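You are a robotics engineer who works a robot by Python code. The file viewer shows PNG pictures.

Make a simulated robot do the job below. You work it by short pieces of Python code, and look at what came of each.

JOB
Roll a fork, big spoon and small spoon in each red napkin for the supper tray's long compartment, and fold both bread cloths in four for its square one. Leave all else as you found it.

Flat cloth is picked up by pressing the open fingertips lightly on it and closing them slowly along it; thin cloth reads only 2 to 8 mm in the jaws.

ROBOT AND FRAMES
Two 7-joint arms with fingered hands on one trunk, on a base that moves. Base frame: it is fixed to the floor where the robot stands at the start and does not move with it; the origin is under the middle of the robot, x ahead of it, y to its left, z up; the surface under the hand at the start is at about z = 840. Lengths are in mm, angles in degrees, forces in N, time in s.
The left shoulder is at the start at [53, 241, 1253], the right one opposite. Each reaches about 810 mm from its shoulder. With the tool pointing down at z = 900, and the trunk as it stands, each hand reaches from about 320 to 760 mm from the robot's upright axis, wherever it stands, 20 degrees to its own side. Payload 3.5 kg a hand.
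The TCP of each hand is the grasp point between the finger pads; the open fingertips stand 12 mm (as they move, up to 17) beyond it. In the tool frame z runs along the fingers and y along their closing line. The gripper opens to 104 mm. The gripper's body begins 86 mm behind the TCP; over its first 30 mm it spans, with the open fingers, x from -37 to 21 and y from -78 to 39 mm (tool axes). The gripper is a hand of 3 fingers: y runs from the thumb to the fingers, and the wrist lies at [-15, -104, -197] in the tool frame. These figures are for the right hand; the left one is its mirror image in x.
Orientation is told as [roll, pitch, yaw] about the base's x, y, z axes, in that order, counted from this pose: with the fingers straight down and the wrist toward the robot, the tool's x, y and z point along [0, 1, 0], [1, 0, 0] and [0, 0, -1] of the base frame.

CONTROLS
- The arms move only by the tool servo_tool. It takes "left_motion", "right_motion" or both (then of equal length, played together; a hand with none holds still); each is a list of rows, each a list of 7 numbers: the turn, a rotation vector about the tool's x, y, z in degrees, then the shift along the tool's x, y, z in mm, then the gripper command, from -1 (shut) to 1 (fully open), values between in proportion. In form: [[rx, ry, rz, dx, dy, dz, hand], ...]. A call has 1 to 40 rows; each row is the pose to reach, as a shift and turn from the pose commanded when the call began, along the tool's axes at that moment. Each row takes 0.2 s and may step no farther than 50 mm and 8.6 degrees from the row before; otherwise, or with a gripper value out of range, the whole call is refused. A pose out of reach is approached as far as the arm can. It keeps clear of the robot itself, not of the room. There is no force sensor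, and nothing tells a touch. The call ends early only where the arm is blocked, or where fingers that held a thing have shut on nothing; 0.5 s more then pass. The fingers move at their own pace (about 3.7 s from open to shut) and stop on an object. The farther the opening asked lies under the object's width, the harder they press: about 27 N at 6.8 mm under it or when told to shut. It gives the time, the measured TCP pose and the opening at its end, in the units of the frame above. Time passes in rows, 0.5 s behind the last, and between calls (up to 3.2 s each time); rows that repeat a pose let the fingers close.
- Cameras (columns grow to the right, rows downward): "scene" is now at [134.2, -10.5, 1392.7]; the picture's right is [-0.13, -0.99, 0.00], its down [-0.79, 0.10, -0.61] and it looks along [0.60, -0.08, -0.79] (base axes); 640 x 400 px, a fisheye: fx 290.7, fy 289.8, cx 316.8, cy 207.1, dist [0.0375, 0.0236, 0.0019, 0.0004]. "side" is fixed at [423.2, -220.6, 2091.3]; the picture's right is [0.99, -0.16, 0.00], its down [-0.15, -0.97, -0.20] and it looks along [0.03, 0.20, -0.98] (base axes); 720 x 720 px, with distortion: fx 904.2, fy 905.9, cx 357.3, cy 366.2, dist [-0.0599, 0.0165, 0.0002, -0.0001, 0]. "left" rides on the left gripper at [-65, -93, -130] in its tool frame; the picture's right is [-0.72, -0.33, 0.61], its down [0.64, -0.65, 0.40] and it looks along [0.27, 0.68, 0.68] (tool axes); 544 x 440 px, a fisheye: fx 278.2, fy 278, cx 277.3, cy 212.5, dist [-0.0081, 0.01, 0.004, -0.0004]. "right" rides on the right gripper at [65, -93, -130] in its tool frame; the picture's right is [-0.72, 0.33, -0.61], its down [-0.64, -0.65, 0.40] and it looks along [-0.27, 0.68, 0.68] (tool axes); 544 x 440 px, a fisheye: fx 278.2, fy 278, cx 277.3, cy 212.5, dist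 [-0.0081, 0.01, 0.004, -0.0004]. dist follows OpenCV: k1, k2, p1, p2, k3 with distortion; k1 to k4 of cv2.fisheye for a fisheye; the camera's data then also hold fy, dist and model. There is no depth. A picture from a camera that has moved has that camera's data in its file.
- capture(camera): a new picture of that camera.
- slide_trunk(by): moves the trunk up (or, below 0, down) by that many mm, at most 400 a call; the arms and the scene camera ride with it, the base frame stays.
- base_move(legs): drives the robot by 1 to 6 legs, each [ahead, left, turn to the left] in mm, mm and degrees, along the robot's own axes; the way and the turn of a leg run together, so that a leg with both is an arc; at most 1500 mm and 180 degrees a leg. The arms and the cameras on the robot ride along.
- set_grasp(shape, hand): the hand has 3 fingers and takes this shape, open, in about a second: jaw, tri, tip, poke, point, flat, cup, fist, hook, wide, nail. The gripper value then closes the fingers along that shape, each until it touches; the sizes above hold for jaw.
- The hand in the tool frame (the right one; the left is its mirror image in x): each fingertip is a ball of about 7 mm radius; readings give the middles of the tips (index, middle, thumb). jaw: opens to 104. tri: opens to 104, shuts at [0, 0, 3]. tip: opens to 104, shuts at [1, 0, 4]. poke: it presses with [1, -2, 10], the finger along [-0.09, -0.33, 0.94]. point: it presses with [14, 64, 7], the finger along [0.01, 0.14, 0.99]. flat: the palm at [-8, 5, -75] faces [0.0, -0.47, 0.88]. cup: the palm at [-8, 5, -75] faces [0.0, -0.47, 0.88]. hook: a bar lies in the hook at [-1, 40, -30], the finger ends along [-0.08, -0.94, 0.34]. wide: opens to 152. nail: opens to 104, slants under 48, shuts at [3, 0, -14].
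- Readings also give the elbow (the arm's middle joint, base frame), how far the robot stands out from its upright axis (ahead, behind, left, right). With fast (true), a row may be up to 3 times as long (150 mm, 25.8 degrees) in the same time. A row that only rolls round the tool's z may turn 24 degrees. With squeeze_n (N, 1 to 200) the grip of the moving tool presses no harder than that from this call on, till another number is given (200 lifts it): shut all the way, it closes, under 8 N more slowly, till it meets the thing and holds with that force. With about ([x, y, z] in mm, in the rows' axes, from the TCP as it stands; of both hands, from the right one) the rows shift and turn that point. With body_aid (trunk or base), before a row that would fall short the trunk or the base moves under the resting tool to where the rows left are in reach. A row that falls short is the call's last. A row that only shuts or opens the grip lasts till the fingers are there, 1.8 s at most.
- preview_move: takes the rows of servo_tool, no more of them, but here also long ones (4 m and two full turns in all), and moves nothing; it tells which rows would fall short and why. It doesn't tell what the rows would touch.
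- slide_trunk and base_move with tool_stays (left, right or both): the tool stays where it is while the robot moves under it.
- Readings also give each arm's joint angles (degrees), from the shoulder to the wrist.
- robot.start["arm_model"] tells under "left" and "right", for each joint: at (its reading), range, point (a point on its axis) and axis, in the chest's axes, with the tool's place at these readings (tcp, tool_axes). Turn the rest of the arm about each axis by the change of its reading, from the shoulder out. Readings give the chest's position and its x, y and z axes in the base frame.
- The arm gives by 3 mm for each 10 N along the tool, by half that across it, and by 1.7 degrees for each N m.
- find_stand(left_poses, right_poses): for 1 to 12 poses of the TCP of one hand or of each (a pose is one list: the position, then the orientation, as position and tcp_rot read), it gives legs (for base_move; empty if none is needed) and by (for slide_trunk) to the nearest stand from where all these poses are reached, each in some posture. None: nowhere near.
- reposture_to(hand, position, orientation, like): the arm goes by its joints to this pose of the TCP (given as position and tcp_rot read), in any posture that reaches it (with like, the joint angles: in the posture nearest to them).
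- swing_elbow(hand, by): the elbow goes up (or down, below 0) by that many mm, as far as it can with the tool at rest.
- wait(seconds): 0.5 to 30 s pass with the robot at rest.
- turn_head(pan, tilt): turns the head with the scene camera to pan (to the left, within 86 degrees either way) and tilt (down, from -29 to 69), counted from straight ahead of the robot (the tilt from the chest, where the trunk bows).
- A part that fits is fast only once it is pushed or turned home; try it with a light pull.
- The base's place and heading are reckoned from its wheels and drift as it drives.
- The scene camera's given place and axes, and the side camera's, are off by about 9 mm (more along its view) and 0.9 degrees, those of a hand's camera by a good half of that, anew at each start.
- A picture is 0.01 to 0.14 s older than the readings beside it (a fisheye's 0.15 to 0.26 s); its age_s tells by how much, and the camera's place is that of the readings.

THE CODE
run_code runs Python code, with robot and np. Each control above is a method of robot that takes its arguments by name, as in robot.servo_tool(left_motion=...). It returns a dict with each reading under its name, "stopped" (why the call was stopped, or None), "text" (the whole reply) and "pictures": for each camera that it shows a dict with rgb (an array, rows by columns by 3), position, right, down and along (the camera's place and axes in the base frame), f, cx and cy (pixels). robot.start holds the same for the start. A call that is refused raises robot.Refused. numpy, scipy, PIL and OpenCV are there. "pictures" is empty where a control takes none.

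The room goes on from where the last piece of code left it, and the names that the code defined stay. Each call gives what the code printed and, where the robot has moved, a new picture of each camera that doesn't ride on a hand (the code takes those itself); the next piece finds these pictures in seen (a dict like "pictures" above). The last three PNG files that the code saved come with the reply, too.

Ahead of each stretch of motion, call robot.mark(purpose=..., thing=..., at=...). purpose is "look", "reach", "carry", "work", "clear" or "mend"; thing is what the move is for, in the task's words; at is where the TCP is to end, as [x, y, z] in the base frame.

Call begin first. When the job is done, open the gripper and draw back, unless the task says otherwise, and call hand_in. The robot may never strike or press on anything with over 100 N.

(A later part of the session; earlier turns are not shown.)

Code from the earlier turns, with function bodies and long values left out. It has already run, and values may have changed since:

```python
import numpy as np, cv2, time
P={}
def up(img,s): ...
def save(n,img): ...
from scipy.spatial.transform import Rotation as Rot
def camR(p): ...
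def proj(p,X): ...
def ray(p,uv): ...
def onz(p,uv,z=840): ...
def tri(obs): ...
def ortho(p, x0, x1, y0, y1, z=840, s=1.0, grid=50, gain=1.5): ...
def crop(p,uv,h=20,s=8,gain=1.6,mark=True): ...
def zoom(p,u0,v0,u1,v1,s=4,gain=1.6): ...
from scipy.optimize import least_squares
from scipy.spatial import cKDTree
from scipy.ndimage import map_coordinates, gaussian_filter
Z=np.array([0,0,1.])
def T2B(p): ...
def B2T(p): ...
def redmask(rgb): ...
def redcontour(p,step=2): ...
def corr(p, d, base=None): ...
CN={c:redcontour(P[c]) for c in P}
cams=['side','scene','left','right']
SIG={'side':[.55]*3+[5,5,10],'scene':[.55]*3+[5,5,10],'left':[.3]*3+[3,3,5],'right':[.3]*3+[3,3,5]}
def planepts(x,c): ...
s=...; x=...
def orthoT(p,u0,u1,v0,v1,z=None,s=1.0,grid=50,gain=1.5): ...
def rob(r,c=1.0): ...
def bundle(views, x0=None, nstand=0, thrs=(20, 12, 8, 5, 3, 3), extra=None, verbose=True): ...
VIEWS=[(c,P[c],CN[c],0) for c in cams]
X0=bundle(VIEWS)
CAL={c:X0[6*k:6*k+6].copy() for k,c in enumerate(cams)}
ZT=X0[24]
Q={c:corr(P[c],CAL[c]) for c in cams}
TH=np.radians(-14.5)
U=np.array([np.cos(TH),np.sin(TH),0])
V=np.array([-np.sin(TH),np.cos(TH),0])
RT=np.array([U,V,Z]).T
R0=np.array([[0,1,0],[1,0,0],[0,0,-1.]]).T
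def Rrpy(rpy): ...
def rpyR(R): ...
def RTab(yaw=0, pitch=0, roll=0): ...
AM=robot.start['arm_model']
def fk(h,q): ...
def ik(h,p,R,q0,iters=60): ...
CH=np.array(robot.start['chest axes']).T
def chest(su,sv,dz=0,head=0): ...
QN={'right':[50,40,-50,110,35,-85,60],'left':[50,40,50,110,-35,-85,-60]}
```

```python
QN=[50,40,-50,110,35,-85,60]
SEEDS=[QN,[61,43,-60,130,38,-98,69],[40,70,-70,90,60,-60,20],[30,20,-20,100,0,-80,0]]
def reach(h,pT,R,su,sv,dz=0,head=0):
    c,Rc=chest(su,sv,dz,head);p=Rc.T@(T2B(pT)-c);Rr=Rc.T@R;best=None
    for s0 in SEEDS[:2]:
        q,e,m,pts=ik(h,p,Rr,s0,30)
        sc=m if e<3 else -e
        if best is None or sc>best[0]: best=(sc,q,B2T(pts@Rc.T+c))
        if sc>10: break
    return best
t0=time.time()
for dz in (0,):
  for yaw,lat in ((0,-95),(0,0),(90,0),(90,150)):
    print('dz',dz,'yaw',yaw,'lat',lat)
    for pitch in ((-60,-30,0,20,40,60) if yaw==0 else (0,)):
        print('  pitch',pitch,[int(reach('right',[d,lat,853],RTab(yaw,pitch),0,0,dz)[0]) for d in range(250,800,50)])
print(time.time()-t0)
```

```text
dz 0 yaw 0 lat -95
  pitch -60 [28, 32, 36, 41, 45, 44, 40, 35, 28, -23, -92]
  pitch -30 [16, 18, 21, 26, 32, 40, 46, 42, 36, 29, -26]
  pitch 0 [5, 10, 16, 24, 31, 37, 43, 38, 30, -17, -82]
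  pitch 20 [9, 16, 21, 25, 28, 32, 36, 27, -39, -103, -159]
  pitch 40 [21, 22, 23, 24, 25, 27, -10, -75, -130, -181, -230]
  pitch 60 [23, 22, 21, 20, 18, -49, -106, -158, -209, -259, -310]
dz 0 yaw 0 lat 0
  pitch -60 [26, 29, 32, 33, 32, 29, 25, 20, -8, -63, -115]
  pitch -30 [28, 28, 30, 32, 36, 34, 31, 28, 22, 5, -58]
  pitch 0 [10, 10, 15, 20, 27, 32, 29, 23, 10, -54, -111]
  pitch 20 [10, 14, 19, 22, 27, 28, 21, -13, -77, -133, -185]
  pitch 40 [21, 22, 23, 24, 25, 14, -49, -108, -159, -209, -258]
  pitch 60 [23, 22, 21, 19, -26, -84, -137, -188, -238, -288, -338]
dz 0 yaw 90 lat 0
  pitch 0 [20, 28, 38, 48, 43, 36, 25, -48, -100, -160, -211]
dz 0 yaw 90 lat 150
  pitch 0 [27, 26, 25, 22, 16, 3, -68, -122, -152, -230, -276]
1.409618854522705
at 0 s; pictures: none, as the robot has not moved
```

```python
for dz in (0,-80,-150):
  for tilt in (0,-10,-20):
    out=[]
    for lat in (-140,-35,30,100):
        dd=[d for d in range(500,760,10) if reach('right',[d,lat,853],RTab(90,tilt),0,0,dz)[0]>4]
        out.append(max(dd) if dd else None)
    print(dz,tilt,out)
print(robot.find_stand(right_poses=[list(T2B([640,433,853]))+list(rpyR(RTab(90))),list(T2B([640,295,853]))+list(rpyR(RTab(90))),list(T2B([400,170,860]))+list(rpyR(RTab(0)))],left_poses=[list(T2B([635,578,853]))+list(rpyR(RTab(-90))),list(T2B([400,470,860]))+list(rpyR(RTab(0)))]))
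save('a.png',np.vstack([orthoT(Q[c],520,780,230,640,s=3,gain=1.7) for c in ['side','right']]))
save('b.png',orthoT(Q['side'],-300,400,-400,900,z=0,s=1.0,gain=2.2))
save('c.png',orthoT(Q['scene'],-300,700,-500,1000,z=0,s=1.0,gain=2.2))
```

```text
0 0 [580, 570, 550, 530]
0 -10 [620, 610, 590, 560]
0 -20 [650, 640, 620, 590]
-80 0 [600, 590, 580, 550]
-80 -10 [640, 630, 610, 590]
-80 -20 [670, 660, 650, 620]
-150 0 [610, 610, 590, 560]
-150 -10 [650, 640, 630, 600]
-150 -20 [680, 670, 660, 630]
{'stopped': None, 'text': 'legs: None\nby: None', 'legs': None, 'by': None, 'pictures': {}}
at 0 s; pictures: scene, side, a.png, b.png, c.png
```

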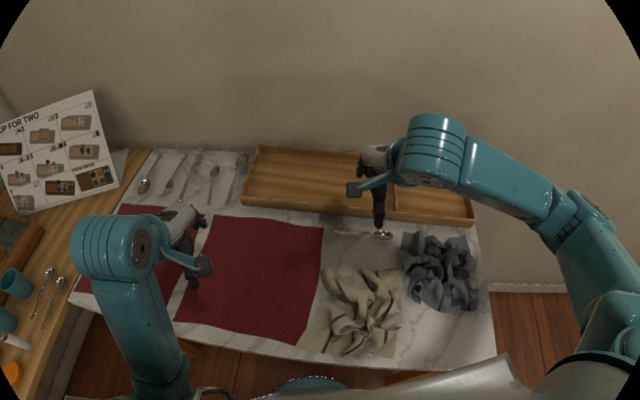

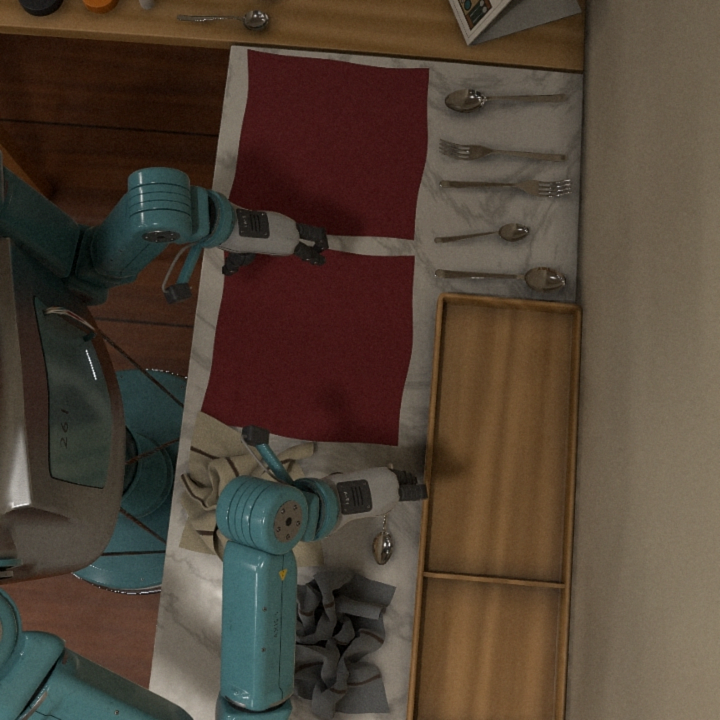

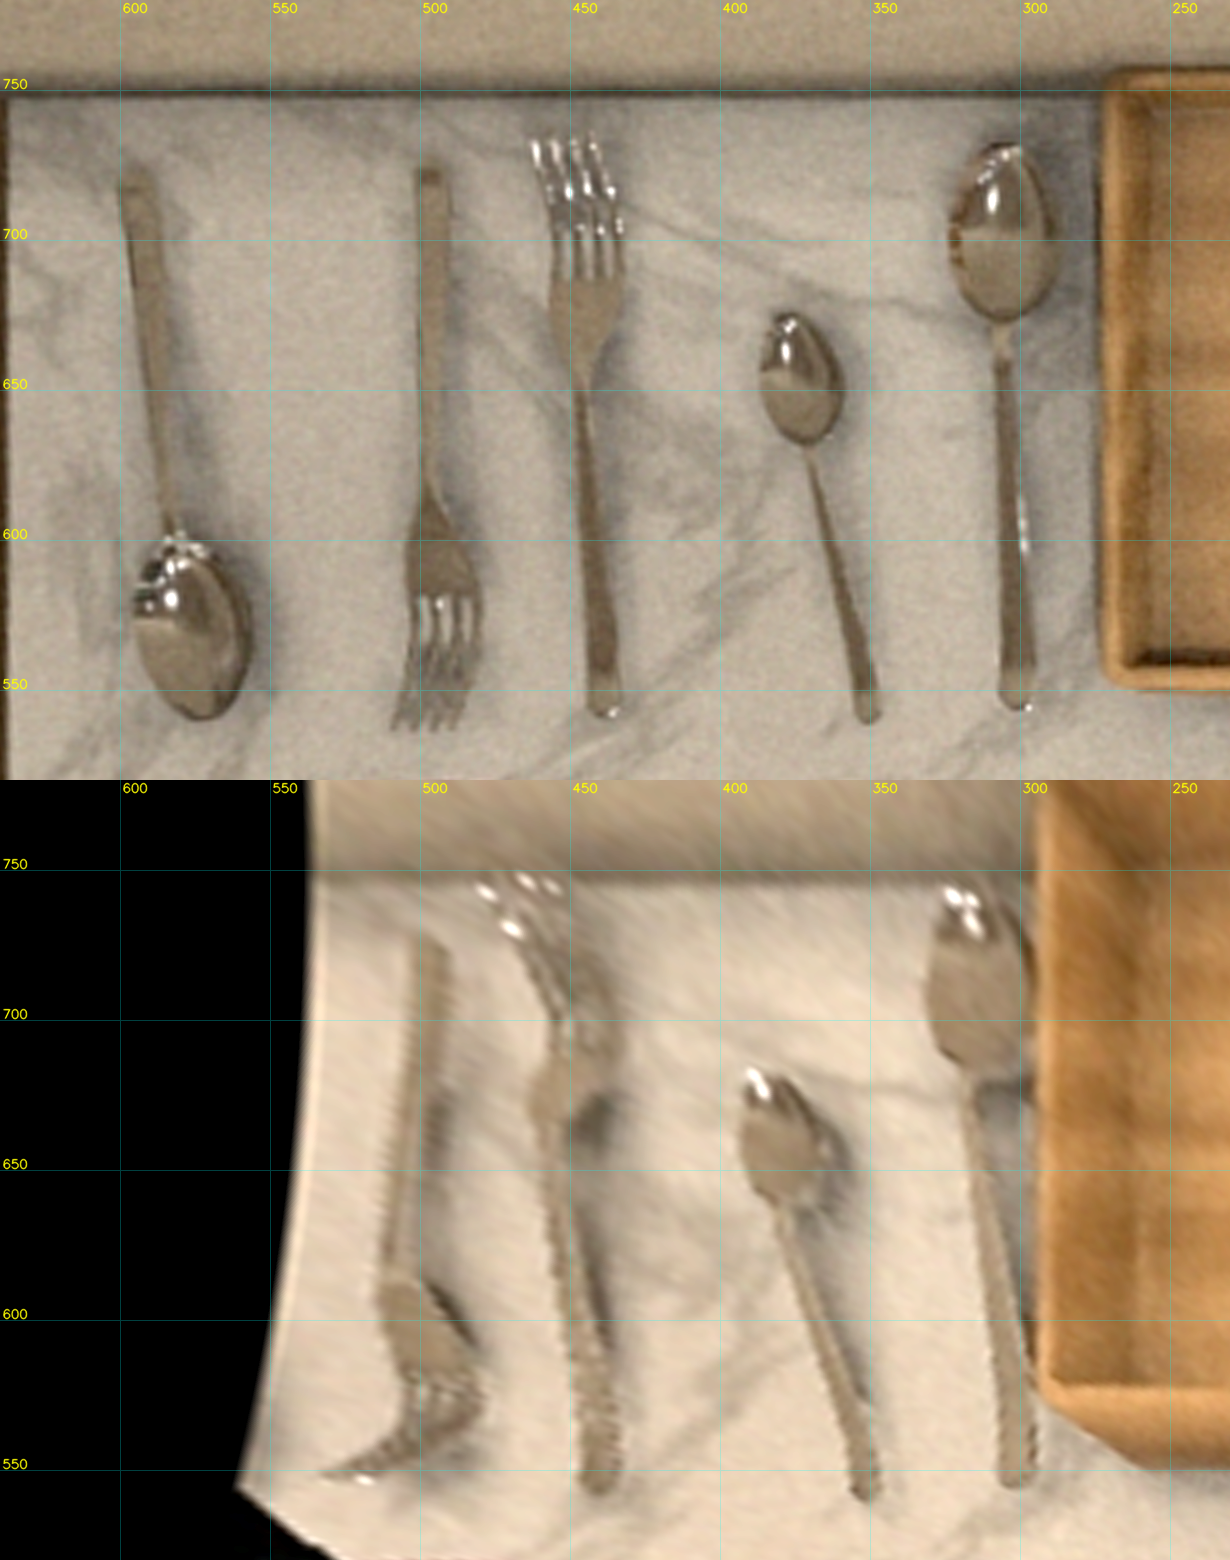

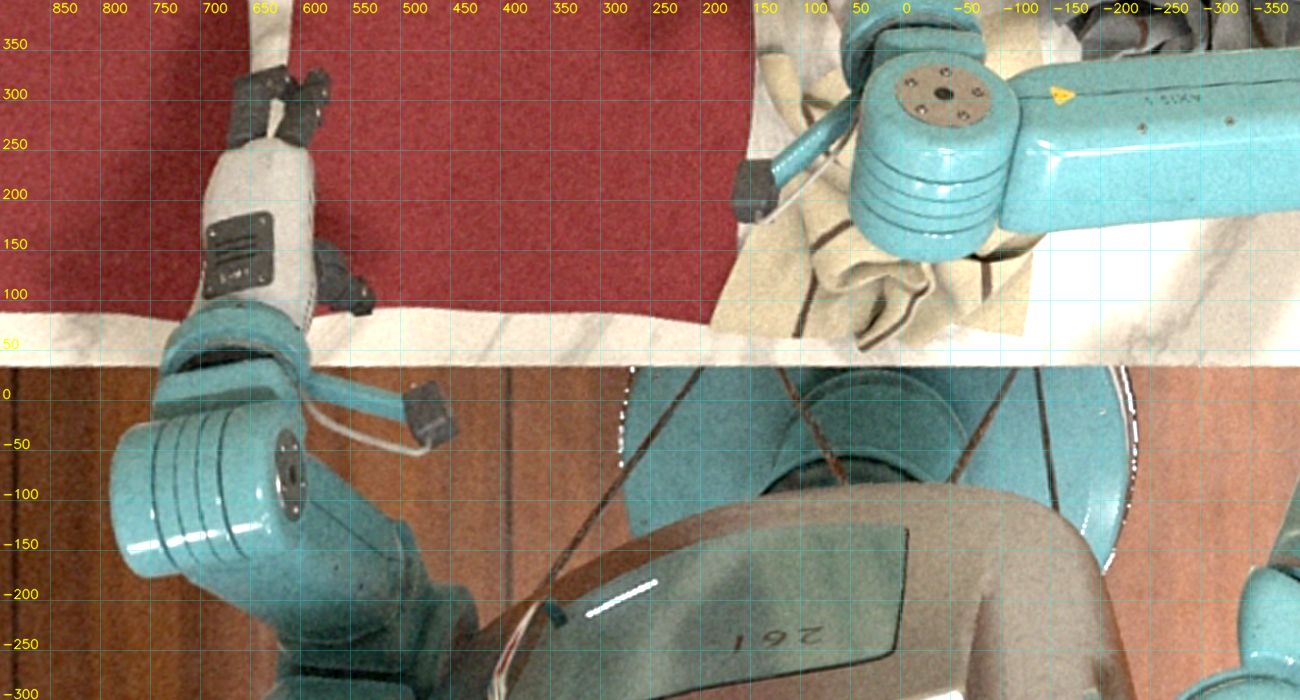

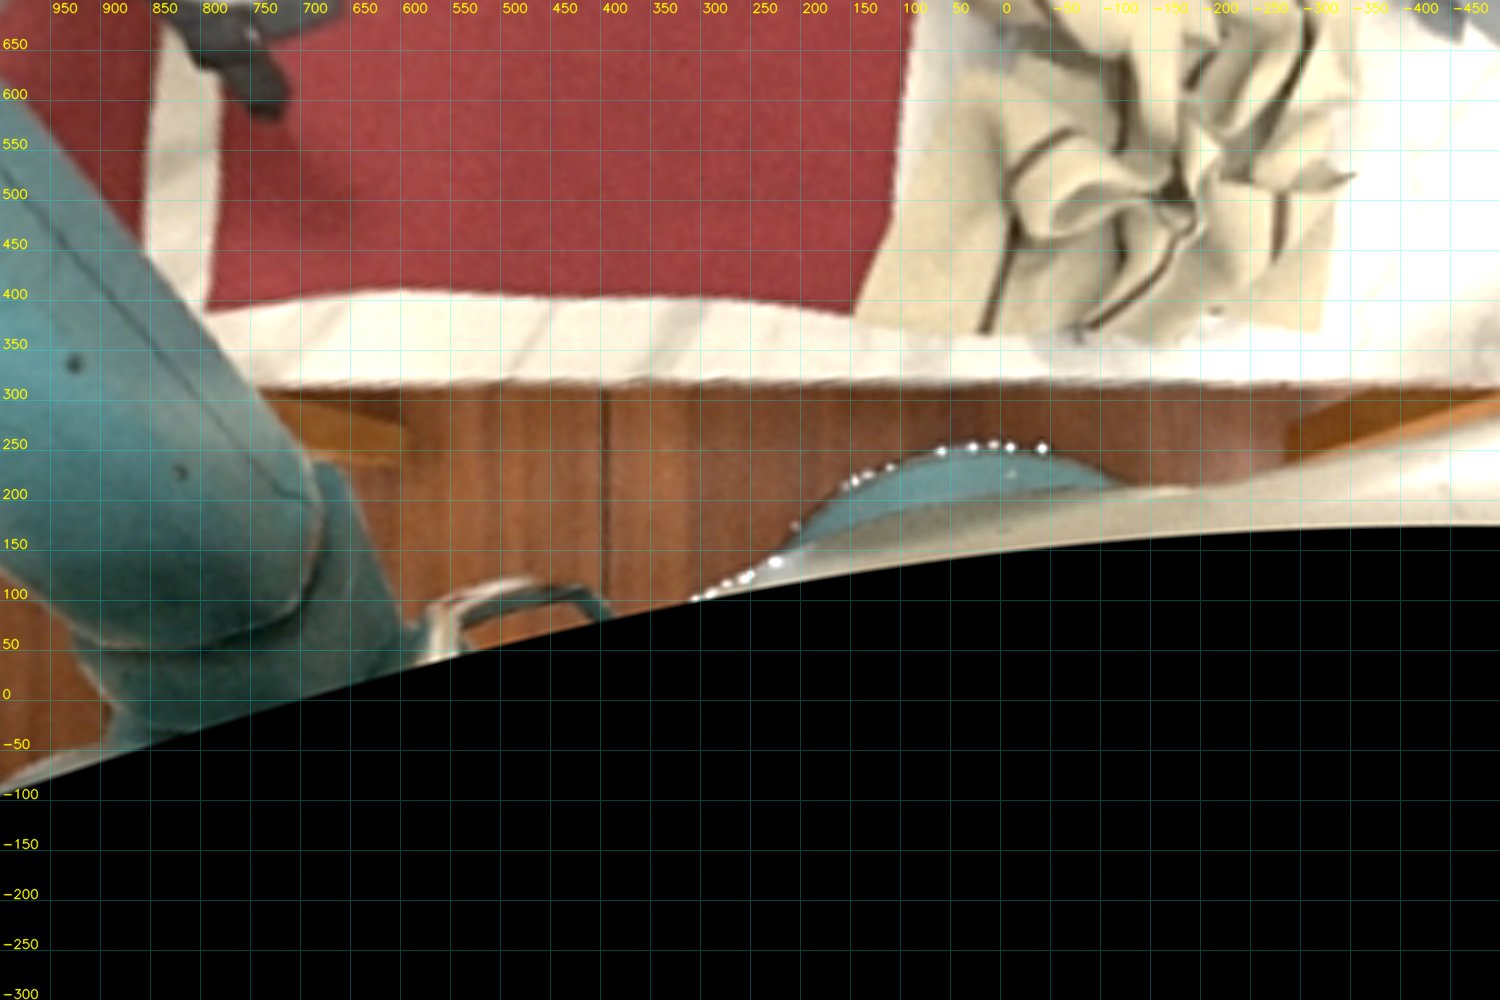

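```python
Xb,e=tri([(Q['scene'],(119.6,187.2)),(Q['side'],(469.5,44.5))]);print('card bottom right',B2T(Xb).round(),e)
Xt,e=tri([(Q['scene'],(92.4,90.4)),(Q['left'],(70,177))]);print('card top right',B2T(Xt).round(),e)
print(proj(Q['side'],Xb+np.outer(np.linspace(0,.5,6),Xt-Xb)).round())
print('bottom left',B2T(onz(Q['scene'],(19,215),Xb[2])).round())
print('prop',B2T(onz(Q['side'],(581,11),Xb[2])).round())
print('leg?',B2T(onz(Q['side'],(50,197),0)).round())
print('cups',B2T(onz(Q['scene'],[(25,290),(10,325),(12,372)],Xb[2])).round())
save('a.png',zoom(P['side'],380,0,620,110,6))
save('b.png',zoom(P['scene'],0,70,180,400,4))
save('c.png',zoom(P['side'],0,0,260,400,3,2.5))
```

```text
card bottom right [572. 674. 839.] [1.0, 1.0]
card top right [ 706.  731. 1099.] [1.2, 1.2]
[[469.  44.]
 [480.  32.]
 [492.  20.]
 [504.   7.]
 [516.  -7.]
 [529. -20.]]
bottom left [[ 410. 1068.  839.]]
prop [[743. 749. 839.]]
leg? [[-363.  688.    0.]]
cups [[191. 815. 839.]
 [ 90. 805. 839.]
 [ -8. 722. 839.]]
at 0 s; pictures: a.png, b.png, c.png
```

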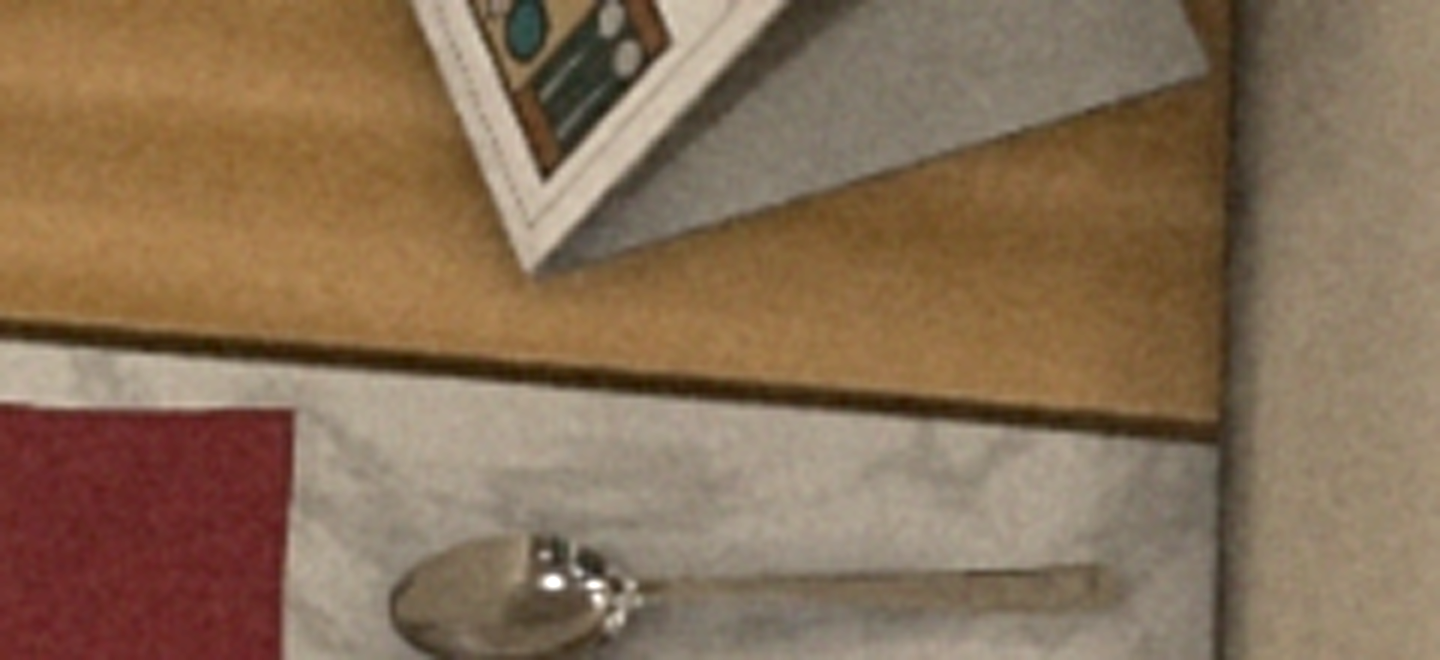

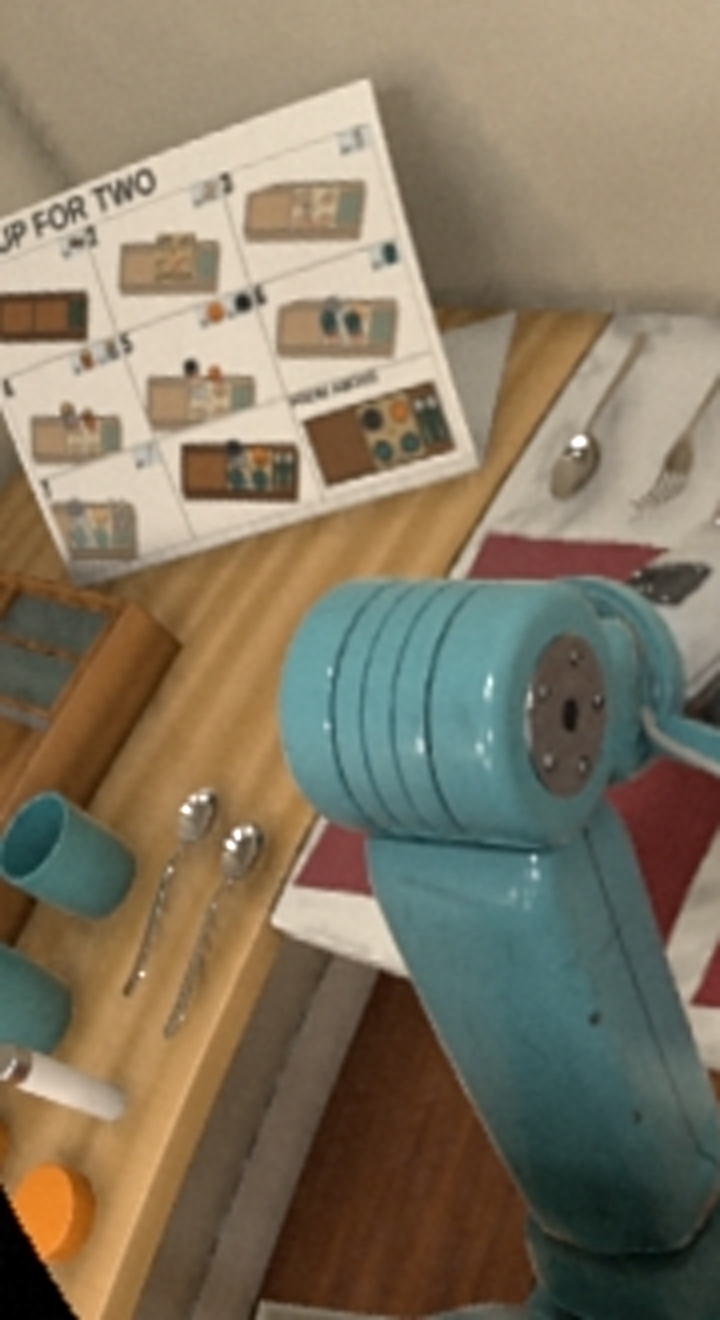

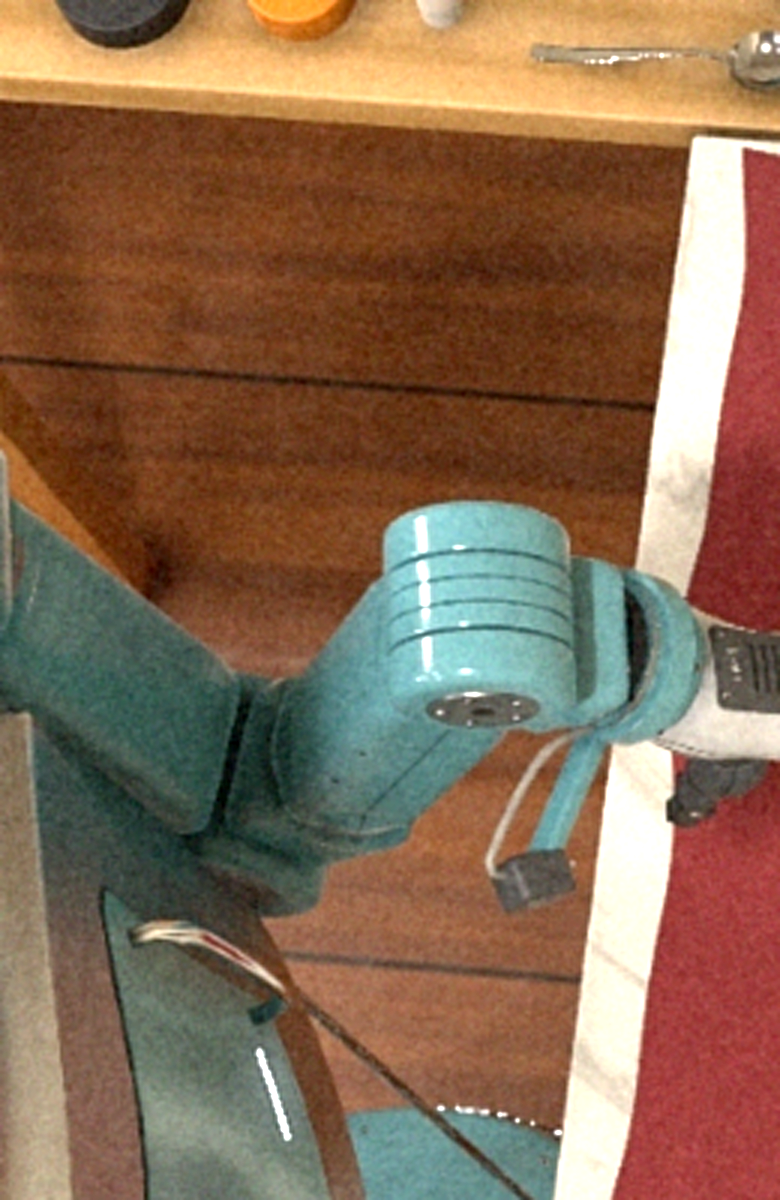

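```python
from scipy.spatial.transform import Slerp
DRIFT=np.zeros(3); STAND=0
def _Rd(): return Rot.from_euler('z',DRIFT[2],degrees=True).as_matrix()
_c=np.array([450,100,0.])
def told2T(p): return B2T(_Rd()@(np.asarray(p,float)-_c)+_c+np.array([DRIFT[0],DRIFT[1],0]))
def T2told(p): return _Rd().T@(T2B(p)-_c-np.array([DRIFT[0],DRIFT[1],0]))+_c
LAST=robot.start; CMD={}; WID={'left':104.,'right':104.}; LOG=[]
def sync(r,hands=('left','right')):
    for h in hands: CMD[h]=(np.array(r[h+'_position'],float),Rrpy(r[h+'_tcp_rot']))
sync(LAST)
def cur(h): return told2T(CMD[h][0]),_Rd()@CMD[h][1],WID[h]
def meas(h,r=None):
    r=r or LAST; return told2T(r[h+'_position']),_Rd()@Rrpy(r[h+'_tcp_rot'])
def tips(h,r=None):
    r=r or LAST; p,R=meas(h,r); return p+np.array(r[h+'_fingertips'])@(RT.T@R).T
def show(r=None,hands=('left','right')):
    r=r or LAST
    if r.get('stopped'): print('STOPPED:',r['stopped'])
    for h in hands:
        p,R=meas(h,r);c=cur(h)
        print(h,'T',p.round(1),'err',(p-c[0]).round(1),'rot err %.1f'%np.degrees(Rot.from_matrix(R@c[1].T).magnitude()),'w',r[h+'_width'],'tips',r[h+'_fingertips'],'q',np.round(r[h+'_joint angles']).astype(int).tolist(),'elbow',told2T(r[h+'_elbow']).round())
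    print('t',r['t'])
def plan(paths,speed=36,turn=7.0,rnd=25,ease=2.0,hold=0,endslow=None):
    # paths: {hand:[(posT,R or None,width or None),...]}, same count; returns per hand the rows' poses
    W={}
    for h,ws in paths.items():
        L=[cur(h)]
        for w in ws:
            w=tuple(w)+(None,)*(3-len(w))
            L.append((np.array(L[-1][0] if w[0] is None else w[0],float),L[-1][1] if w[1] is None else w[1],L[-1][2] if w[2] is None else w[2]))
        W[h]=L
    n=len(next(iter(W.values())))-1
    sp=np.broadcast_to(np.array(speed,float),(n,))
    dur=[]
    for i in range(n):
        d=0.05
        for L in W.values():
            d=max(d,np.linalg.norm(L[i+1][0]-L[i][0])/sp[i],np.degrees(Rot.from_matrix(L[i+1][1]@L[i][1].T).magnitude())/turn,abs(L[i+1][2]-L[i][2])/5.6)
        dur.append(d)
    T=np.concatenate([[0],np.cumsum(dur)]); dt=0.05
    k=max(1,int(ease/dt)); N=int(np.ceil(T[-1]+k*dt)); 
    tt=np.arange(0,N+dt/2,dt); sc=T[-1]/max(N-k*dt,1e-6)
    out={}
    for h,L in W.items():
        ts=np.clip(tt*sc,0,T[-1])
        Pp=np.stack([np.interp(ts,T,[w[0][j] for w in L]) for j in range(3)],-1)
        Wd=np.interp(ts,T,[w[2] for w in L])
        Qq=Slerp(T,Rot.from_matrix([w[1] for w in L]))(ts).as_quat()
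        for i in range(1,len(Qq)):
            if Qq[i]@Qq[i-1]<0: Qq[i]*=-1
        A=np.hstack([Pp,Qq,Wd[:,None]]); A=np.vstack([np.repeat(A[:1],k,0),A])
        cs=np.vstack([np.zeros((1,8)),np.cumsum(A,0)]); S=(cs[k+1:]-cs[:-k-1])/(k+1)
        rows=[S[int(round(i/dt))] for i in range(1,N+1)]
        out[h]=[(s[:3],Rot.from_quat(s[3:7]).as_matrix(),s[7]) for s in rows]
        out[h][-1]=L[-1]; out[h]+=[L[-1]]*hold
    return out
def torows(h,poses):
    p0,R0_=CMD[h];rows=[]
    for p,R,w in poses:
        pt=T2told(p);Rt=_Rd().T@R
        rows.append([float(a) for a in list(np.degrees(Rot.from_matrix(R0_.T@Rt).as_rotvec()))+list(R0_.T@(pt-p0))+[np.clip(2*w/104-1,-1,1)]])
    return rows
def play(pl,quiet=False,**kw):
    global LAST
    n=len(next(iter(pl.values()))); nc=int(np.ceil(n/40)); m=int(np.ceil(n/nc))
    for a in range(0,n,m):
        args={h+'_motion':torows(h,ps[a:a+m]) for h,ps in pl.items()}
        r=robot.servo_tool(**args,**kw); LAST=r; LOG.append(r)
        for h,ps in pl.items():
            p,R,w=ps[a:a+m][-1]; CMD[h]=(T2told(p),_Rd().T@R); WID[h]=w
        if r['stopped']:
            show(r,tuple(pl)); print(r['text'][:600]); sync(r,tuple(pl)); return r
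    if not quiet: show(r,tuple(pl))
    return r
def prev(pl):
    n=len(next(iter(pl.values()))); idx=list(range(n)) if n<=40 else [int(round(i)) for i in np.linspace(0,n-1,40)]
    r=robot.preview_move(**{h+'_motion':torows(h,[ps[i] for i in idx]) for h,ps in pl.items()}); print(n,'rows:',r['text']); return r
def mark(purpose,thing,pT): robot.mark(purpose=purpose,thing=thing,at=[float(round(a,1)) for a in T2told(pT)])
def snap(*cs):
    o=[]
    for c in cs:
        p=robot.capture(camera=c)['pictures'][c]; P[c]=p
        Q[c]=corr(p,CAL[c],None if c=='side' else DRIFT); o.append(Q[c])
    return o
pl=plan({'right':[([499,-46,900],RTab(0),30),([499,-46,885],None,26)],
         'left':[(B2T([475,160,985]),Rrpy([0,0,-85]),30),(B2T([480,160,980]),Rrpy([0,0,-90]),26)]})
prev(pl)
save('a.png',np.vstack([orthoT(Q[c],440,560,-150,60,s=5,gain=1.7) for c in ['left','right','side']]))
```

```text
16 rows: every row is in reach
left fingertips at the last pose, as now bent (base frame): [[474.0, 102.0, 977.0], [491.0, 101.0, 976.0], [480.0, 219.0, 978.0]]
right fingertips at the last pose, as now bent (base frame): [[529.0, -178.0, 882.0], [526.0, -195.0, 881.0], [414.0, -155.0, 883.0]]
at 0 s; pictures: scene, side, a.png
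```

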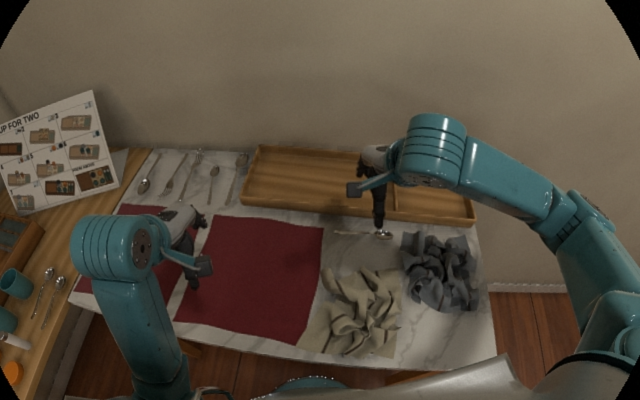

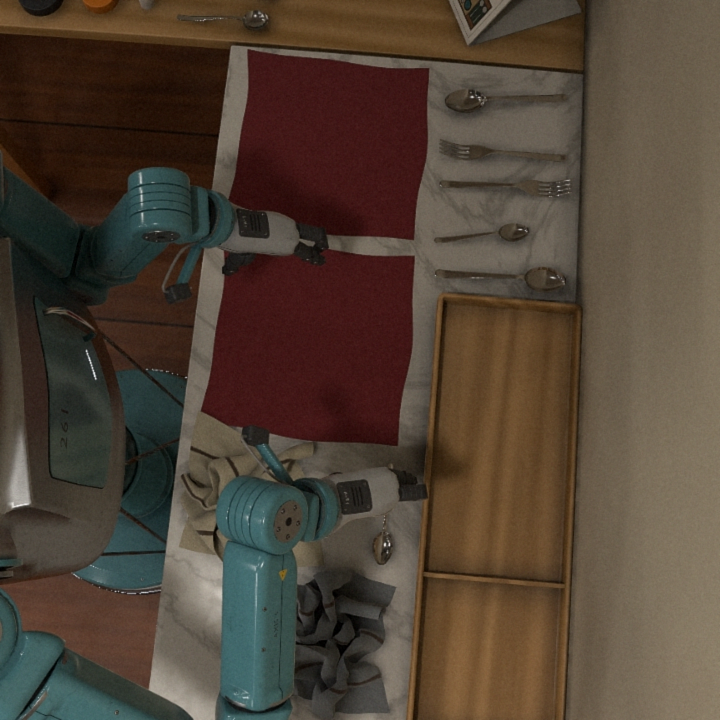

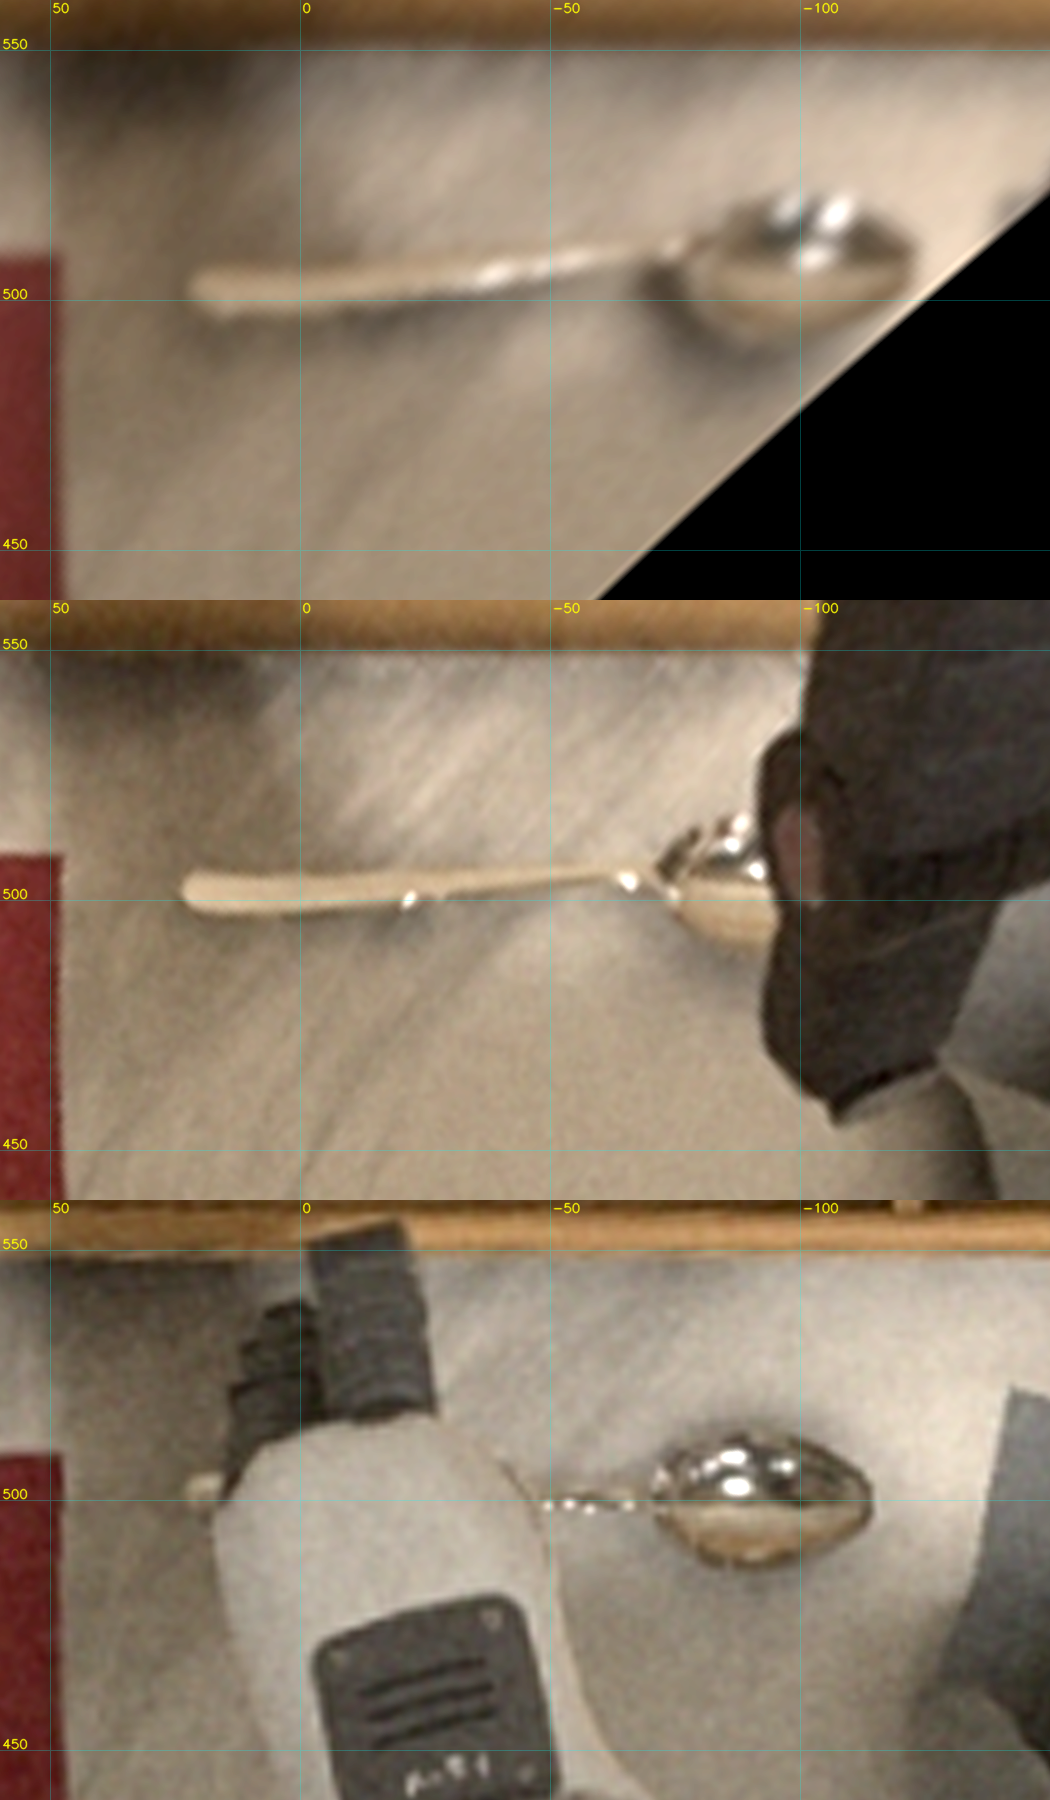

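```python
mark('reach','small spoon',[500.5,-45,880])
pl=plan({'right':[([500.5,-45,895],RTab(0),28),([500.5,-45,880],None,26)],
         'left':[(B2T([475,160,985]),Rrpy([0,0,-85]),28),(B2T([480,160,980]),Rrpy([0,0,-90]),26)]},hold=1)
r=play(pl); print(r['text'])
snap('left','right','scene','side')
save('a.png',up(np.hstack([P['left']['rgb'],P['right']['rgb']]),1.7))
for c in ['left','right','scene']: VIEWS.append((c,P[c],redcontour(P[c]),0))
X0=bundle(VIEWS,X0,thrs=(8,5,3,3))
```

```text
right T [500.4 -44.9 879.7] err [-0.1  0.1 -0.3] rot err 0.3 w 26.7 tips [[5.9, 19.1, 4.4], [-11.0, 19.9, 2.9], [0.5, -20.2, 1.3]] q [48, 38, -68, 112, 16, -88, 80] elbow [ 327. -332. 1074.]
left T [424.7 275.3 980.2] err [0.  0.2 0.2] rot err 0.2 w 24.2 tips [[-6.1, 20.3, 4.3], [11.0, 20.6, 3.7], [-0.5, -19.5, 2.8]] q [46, 24, -22, 90, 71, -101, -54] elbow [ 161.  404. 1059.]
t 4.1
t: 4.1
left_position: [480.1, 160.2, 980.2]
left_tcp_rot: [-0.1, 0.1, -89.8]
left_width: 24.2
left_shape: jaw
left_fingertips: [[-6.1, 20.3, 4.3], [11.0, 20.6, 3.7], [-0.5, -19.5, 2.8]]
left_joint angles: [46.2, 23.5, -22.3, 90.5, 71.3, -100.8, -53.6]
left_elbow: [257.0, 350.9, 1059.0]
right_position: [473.2, -168.8, 879.7]
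right_tcp_rot: [0.0, -0.2, -14.3]
right_width: 26.7
right_shape: jaw
right_fingertips: [[5.9, 19.1, 4.4], [-11.0, 19.9, 2.9], [0.5, -20.2, 1.3]]
right_joint angles: [48.1, 37.6, -68.2, 112.4, 16.5, -87.6, 80.0]
right_elbow: [234.0, -403.0, 1074.0]
left joints allow a turn about the tool's z of: [130.0, -130.0]
right joints allow a turn about the tool's z of: [40.0, -230.0]
trunk travel left (down, up): [-349.0, 405.0]
robot x, y, heading: [0.4, 5.0, -0.0]
stands out: [540.0, 240.0, 420.0, 470.0]
chest position: [32.8, -0.0, 1255.5]
chest axes: [[0.9958, 0.0, -0.0911], [0.0, 1.0, 0.0], [0.0911, 0.0, 0.9958]]
head pan, tilt: [-7.3, 52.5]
4077 rms px 0.175071539409825 zt 839.1108309038176 stands []
[[ -0.05   0.34   0.49  -2.03   1.85 -11.62]
 [  0.27   0.58   0.05   7.16  -7.65 -19.89]
 [ -0.15   0.18   0.26   3.09  -1.    -0.89]
 [ -0.04   0.28  -0.29   1.08   7.93   0.13]]
[0.14 0.16 0.18 3.75 3.15 5.05 0.1  0.13 0.14 1.46 1.81 2.56 0.11 0.09
 0.12 1.5  1.07 1.59 0.08 0.04 0.15 1.51 1.34 1.56 2.66]
at 4 s; pictures: scene, side, a.png
```

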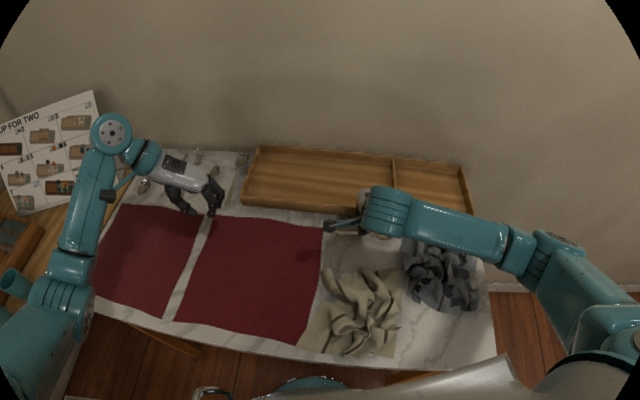

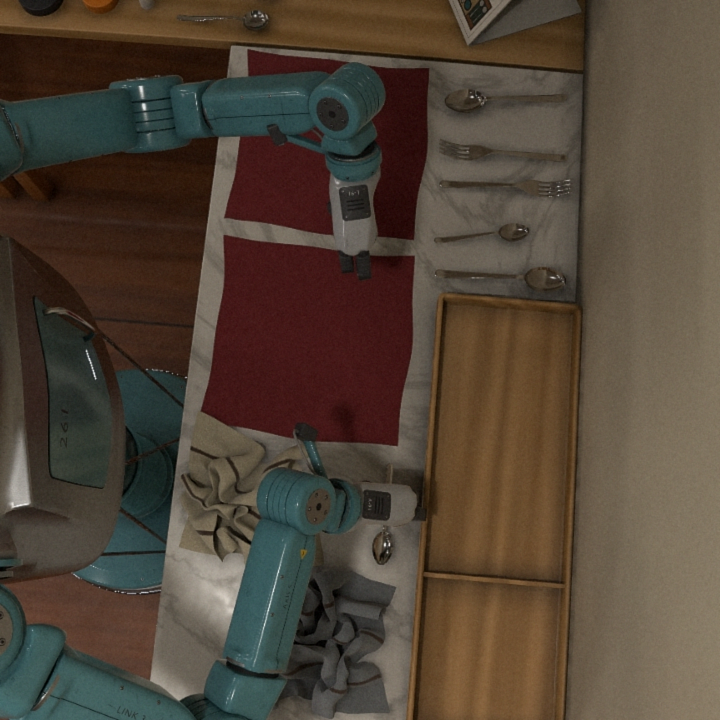

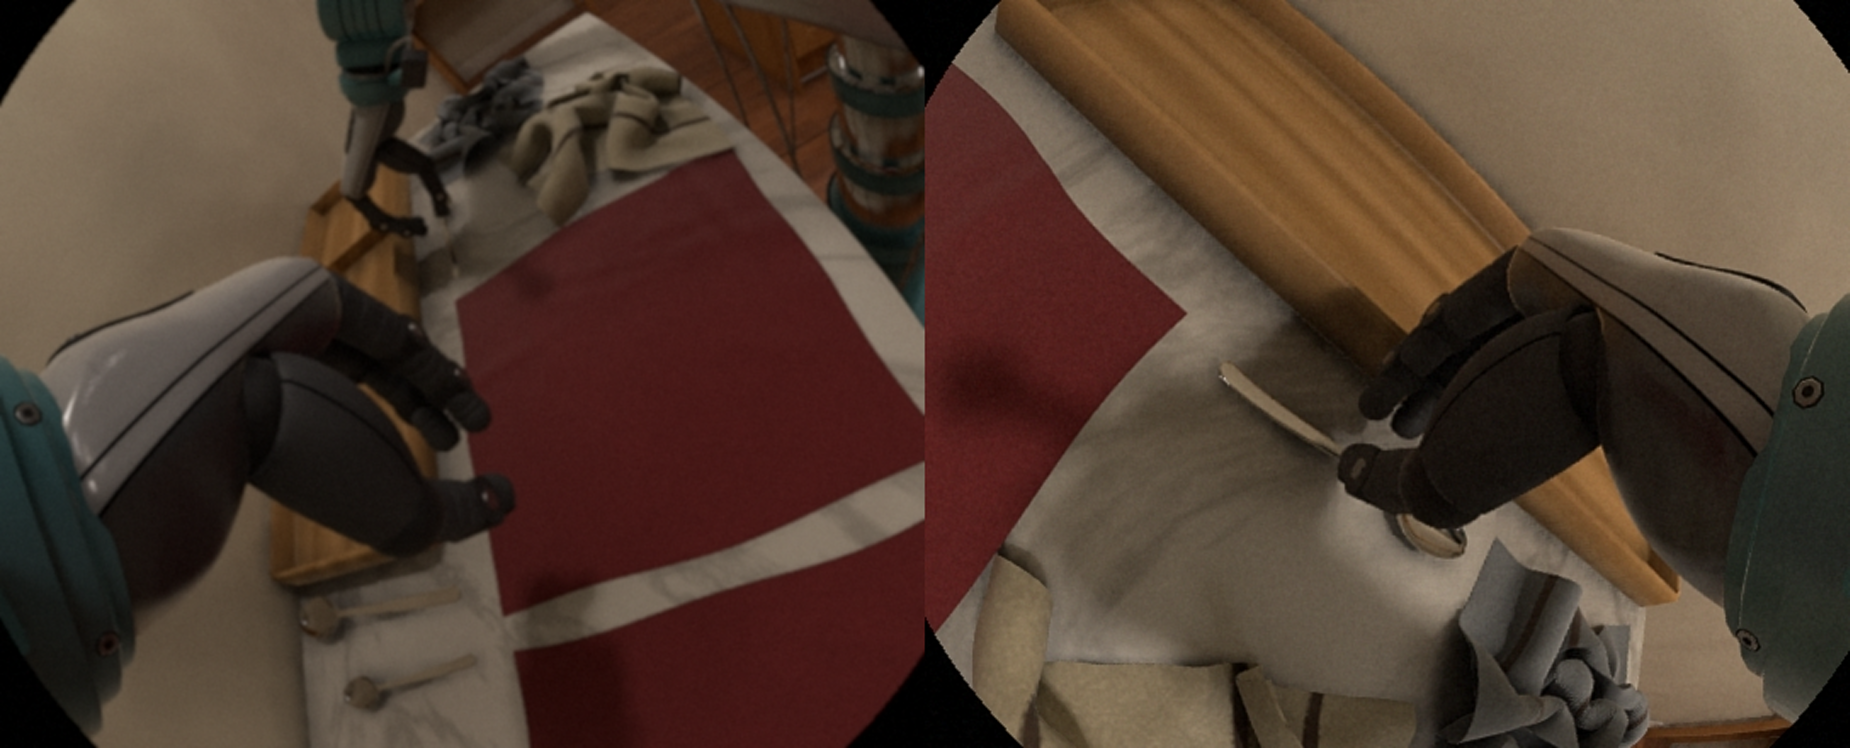

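```python
def setcal(x):
    global CAL,ZT
    CAL={c:x[6*k:6*k+6].copy() for k,c in enumerate(cams)}; ZT=x[24]
setcal(X0)
def drawtips(p,T,box,s=6,gain=2.6):
    u0,v0,u1,v1=box; im=zoom(p,u0,v0,u1,v1,s,gain).copy()
    for t in T:
        X=T2B(t); d=X-p['position']; d/=np.linalg.norm(d); a=np.cross(d,Z);a/=np.linalg.norm(a);b=np.cross(d,a)
        an=np.linspace(0,2*np.pi,30); uv=proj(p,X+7*(np.outer(np.cos(an),a)+np.outer(np.sin(an),b)))
        cv2.polylines(im,[np.round((uv-[u0,v0]+.5)*s-.5).astype(np.int32)],True,(0,255,0),1,cv2.LINE_AA)
    return im
PIC1={c:P[c] for c in cams}; R1=LAST
Q={c:corr(P[c],CAL[c]) for c in cams}
q0={c:corr(VIEWS[cams.index(c)][1],CAL[c]) for c in cams}
save('a.png',np.vstack([np.hstack([drawtips(Q['left'],tips('left'),(220,190,350,330)),drawtips(Q['right'],tips('right'),(210,190,340,330))]),
 np.hstack([drawtips(q0['left'],tips('left',robot.start),(220,180,350,380)),drawtips(q0['right'],tips('right',robot.start),(195,170,325,370))])]))
save('b.png',np.hstack([drawtips(Q['left'],tips('right'),(180,50,290,170),8,2.2),drawtips(Q['scene'],tips('left'),(150,130,260,250),8,2.2)]))
```

```text
at 4 s; pictures: b.png
```

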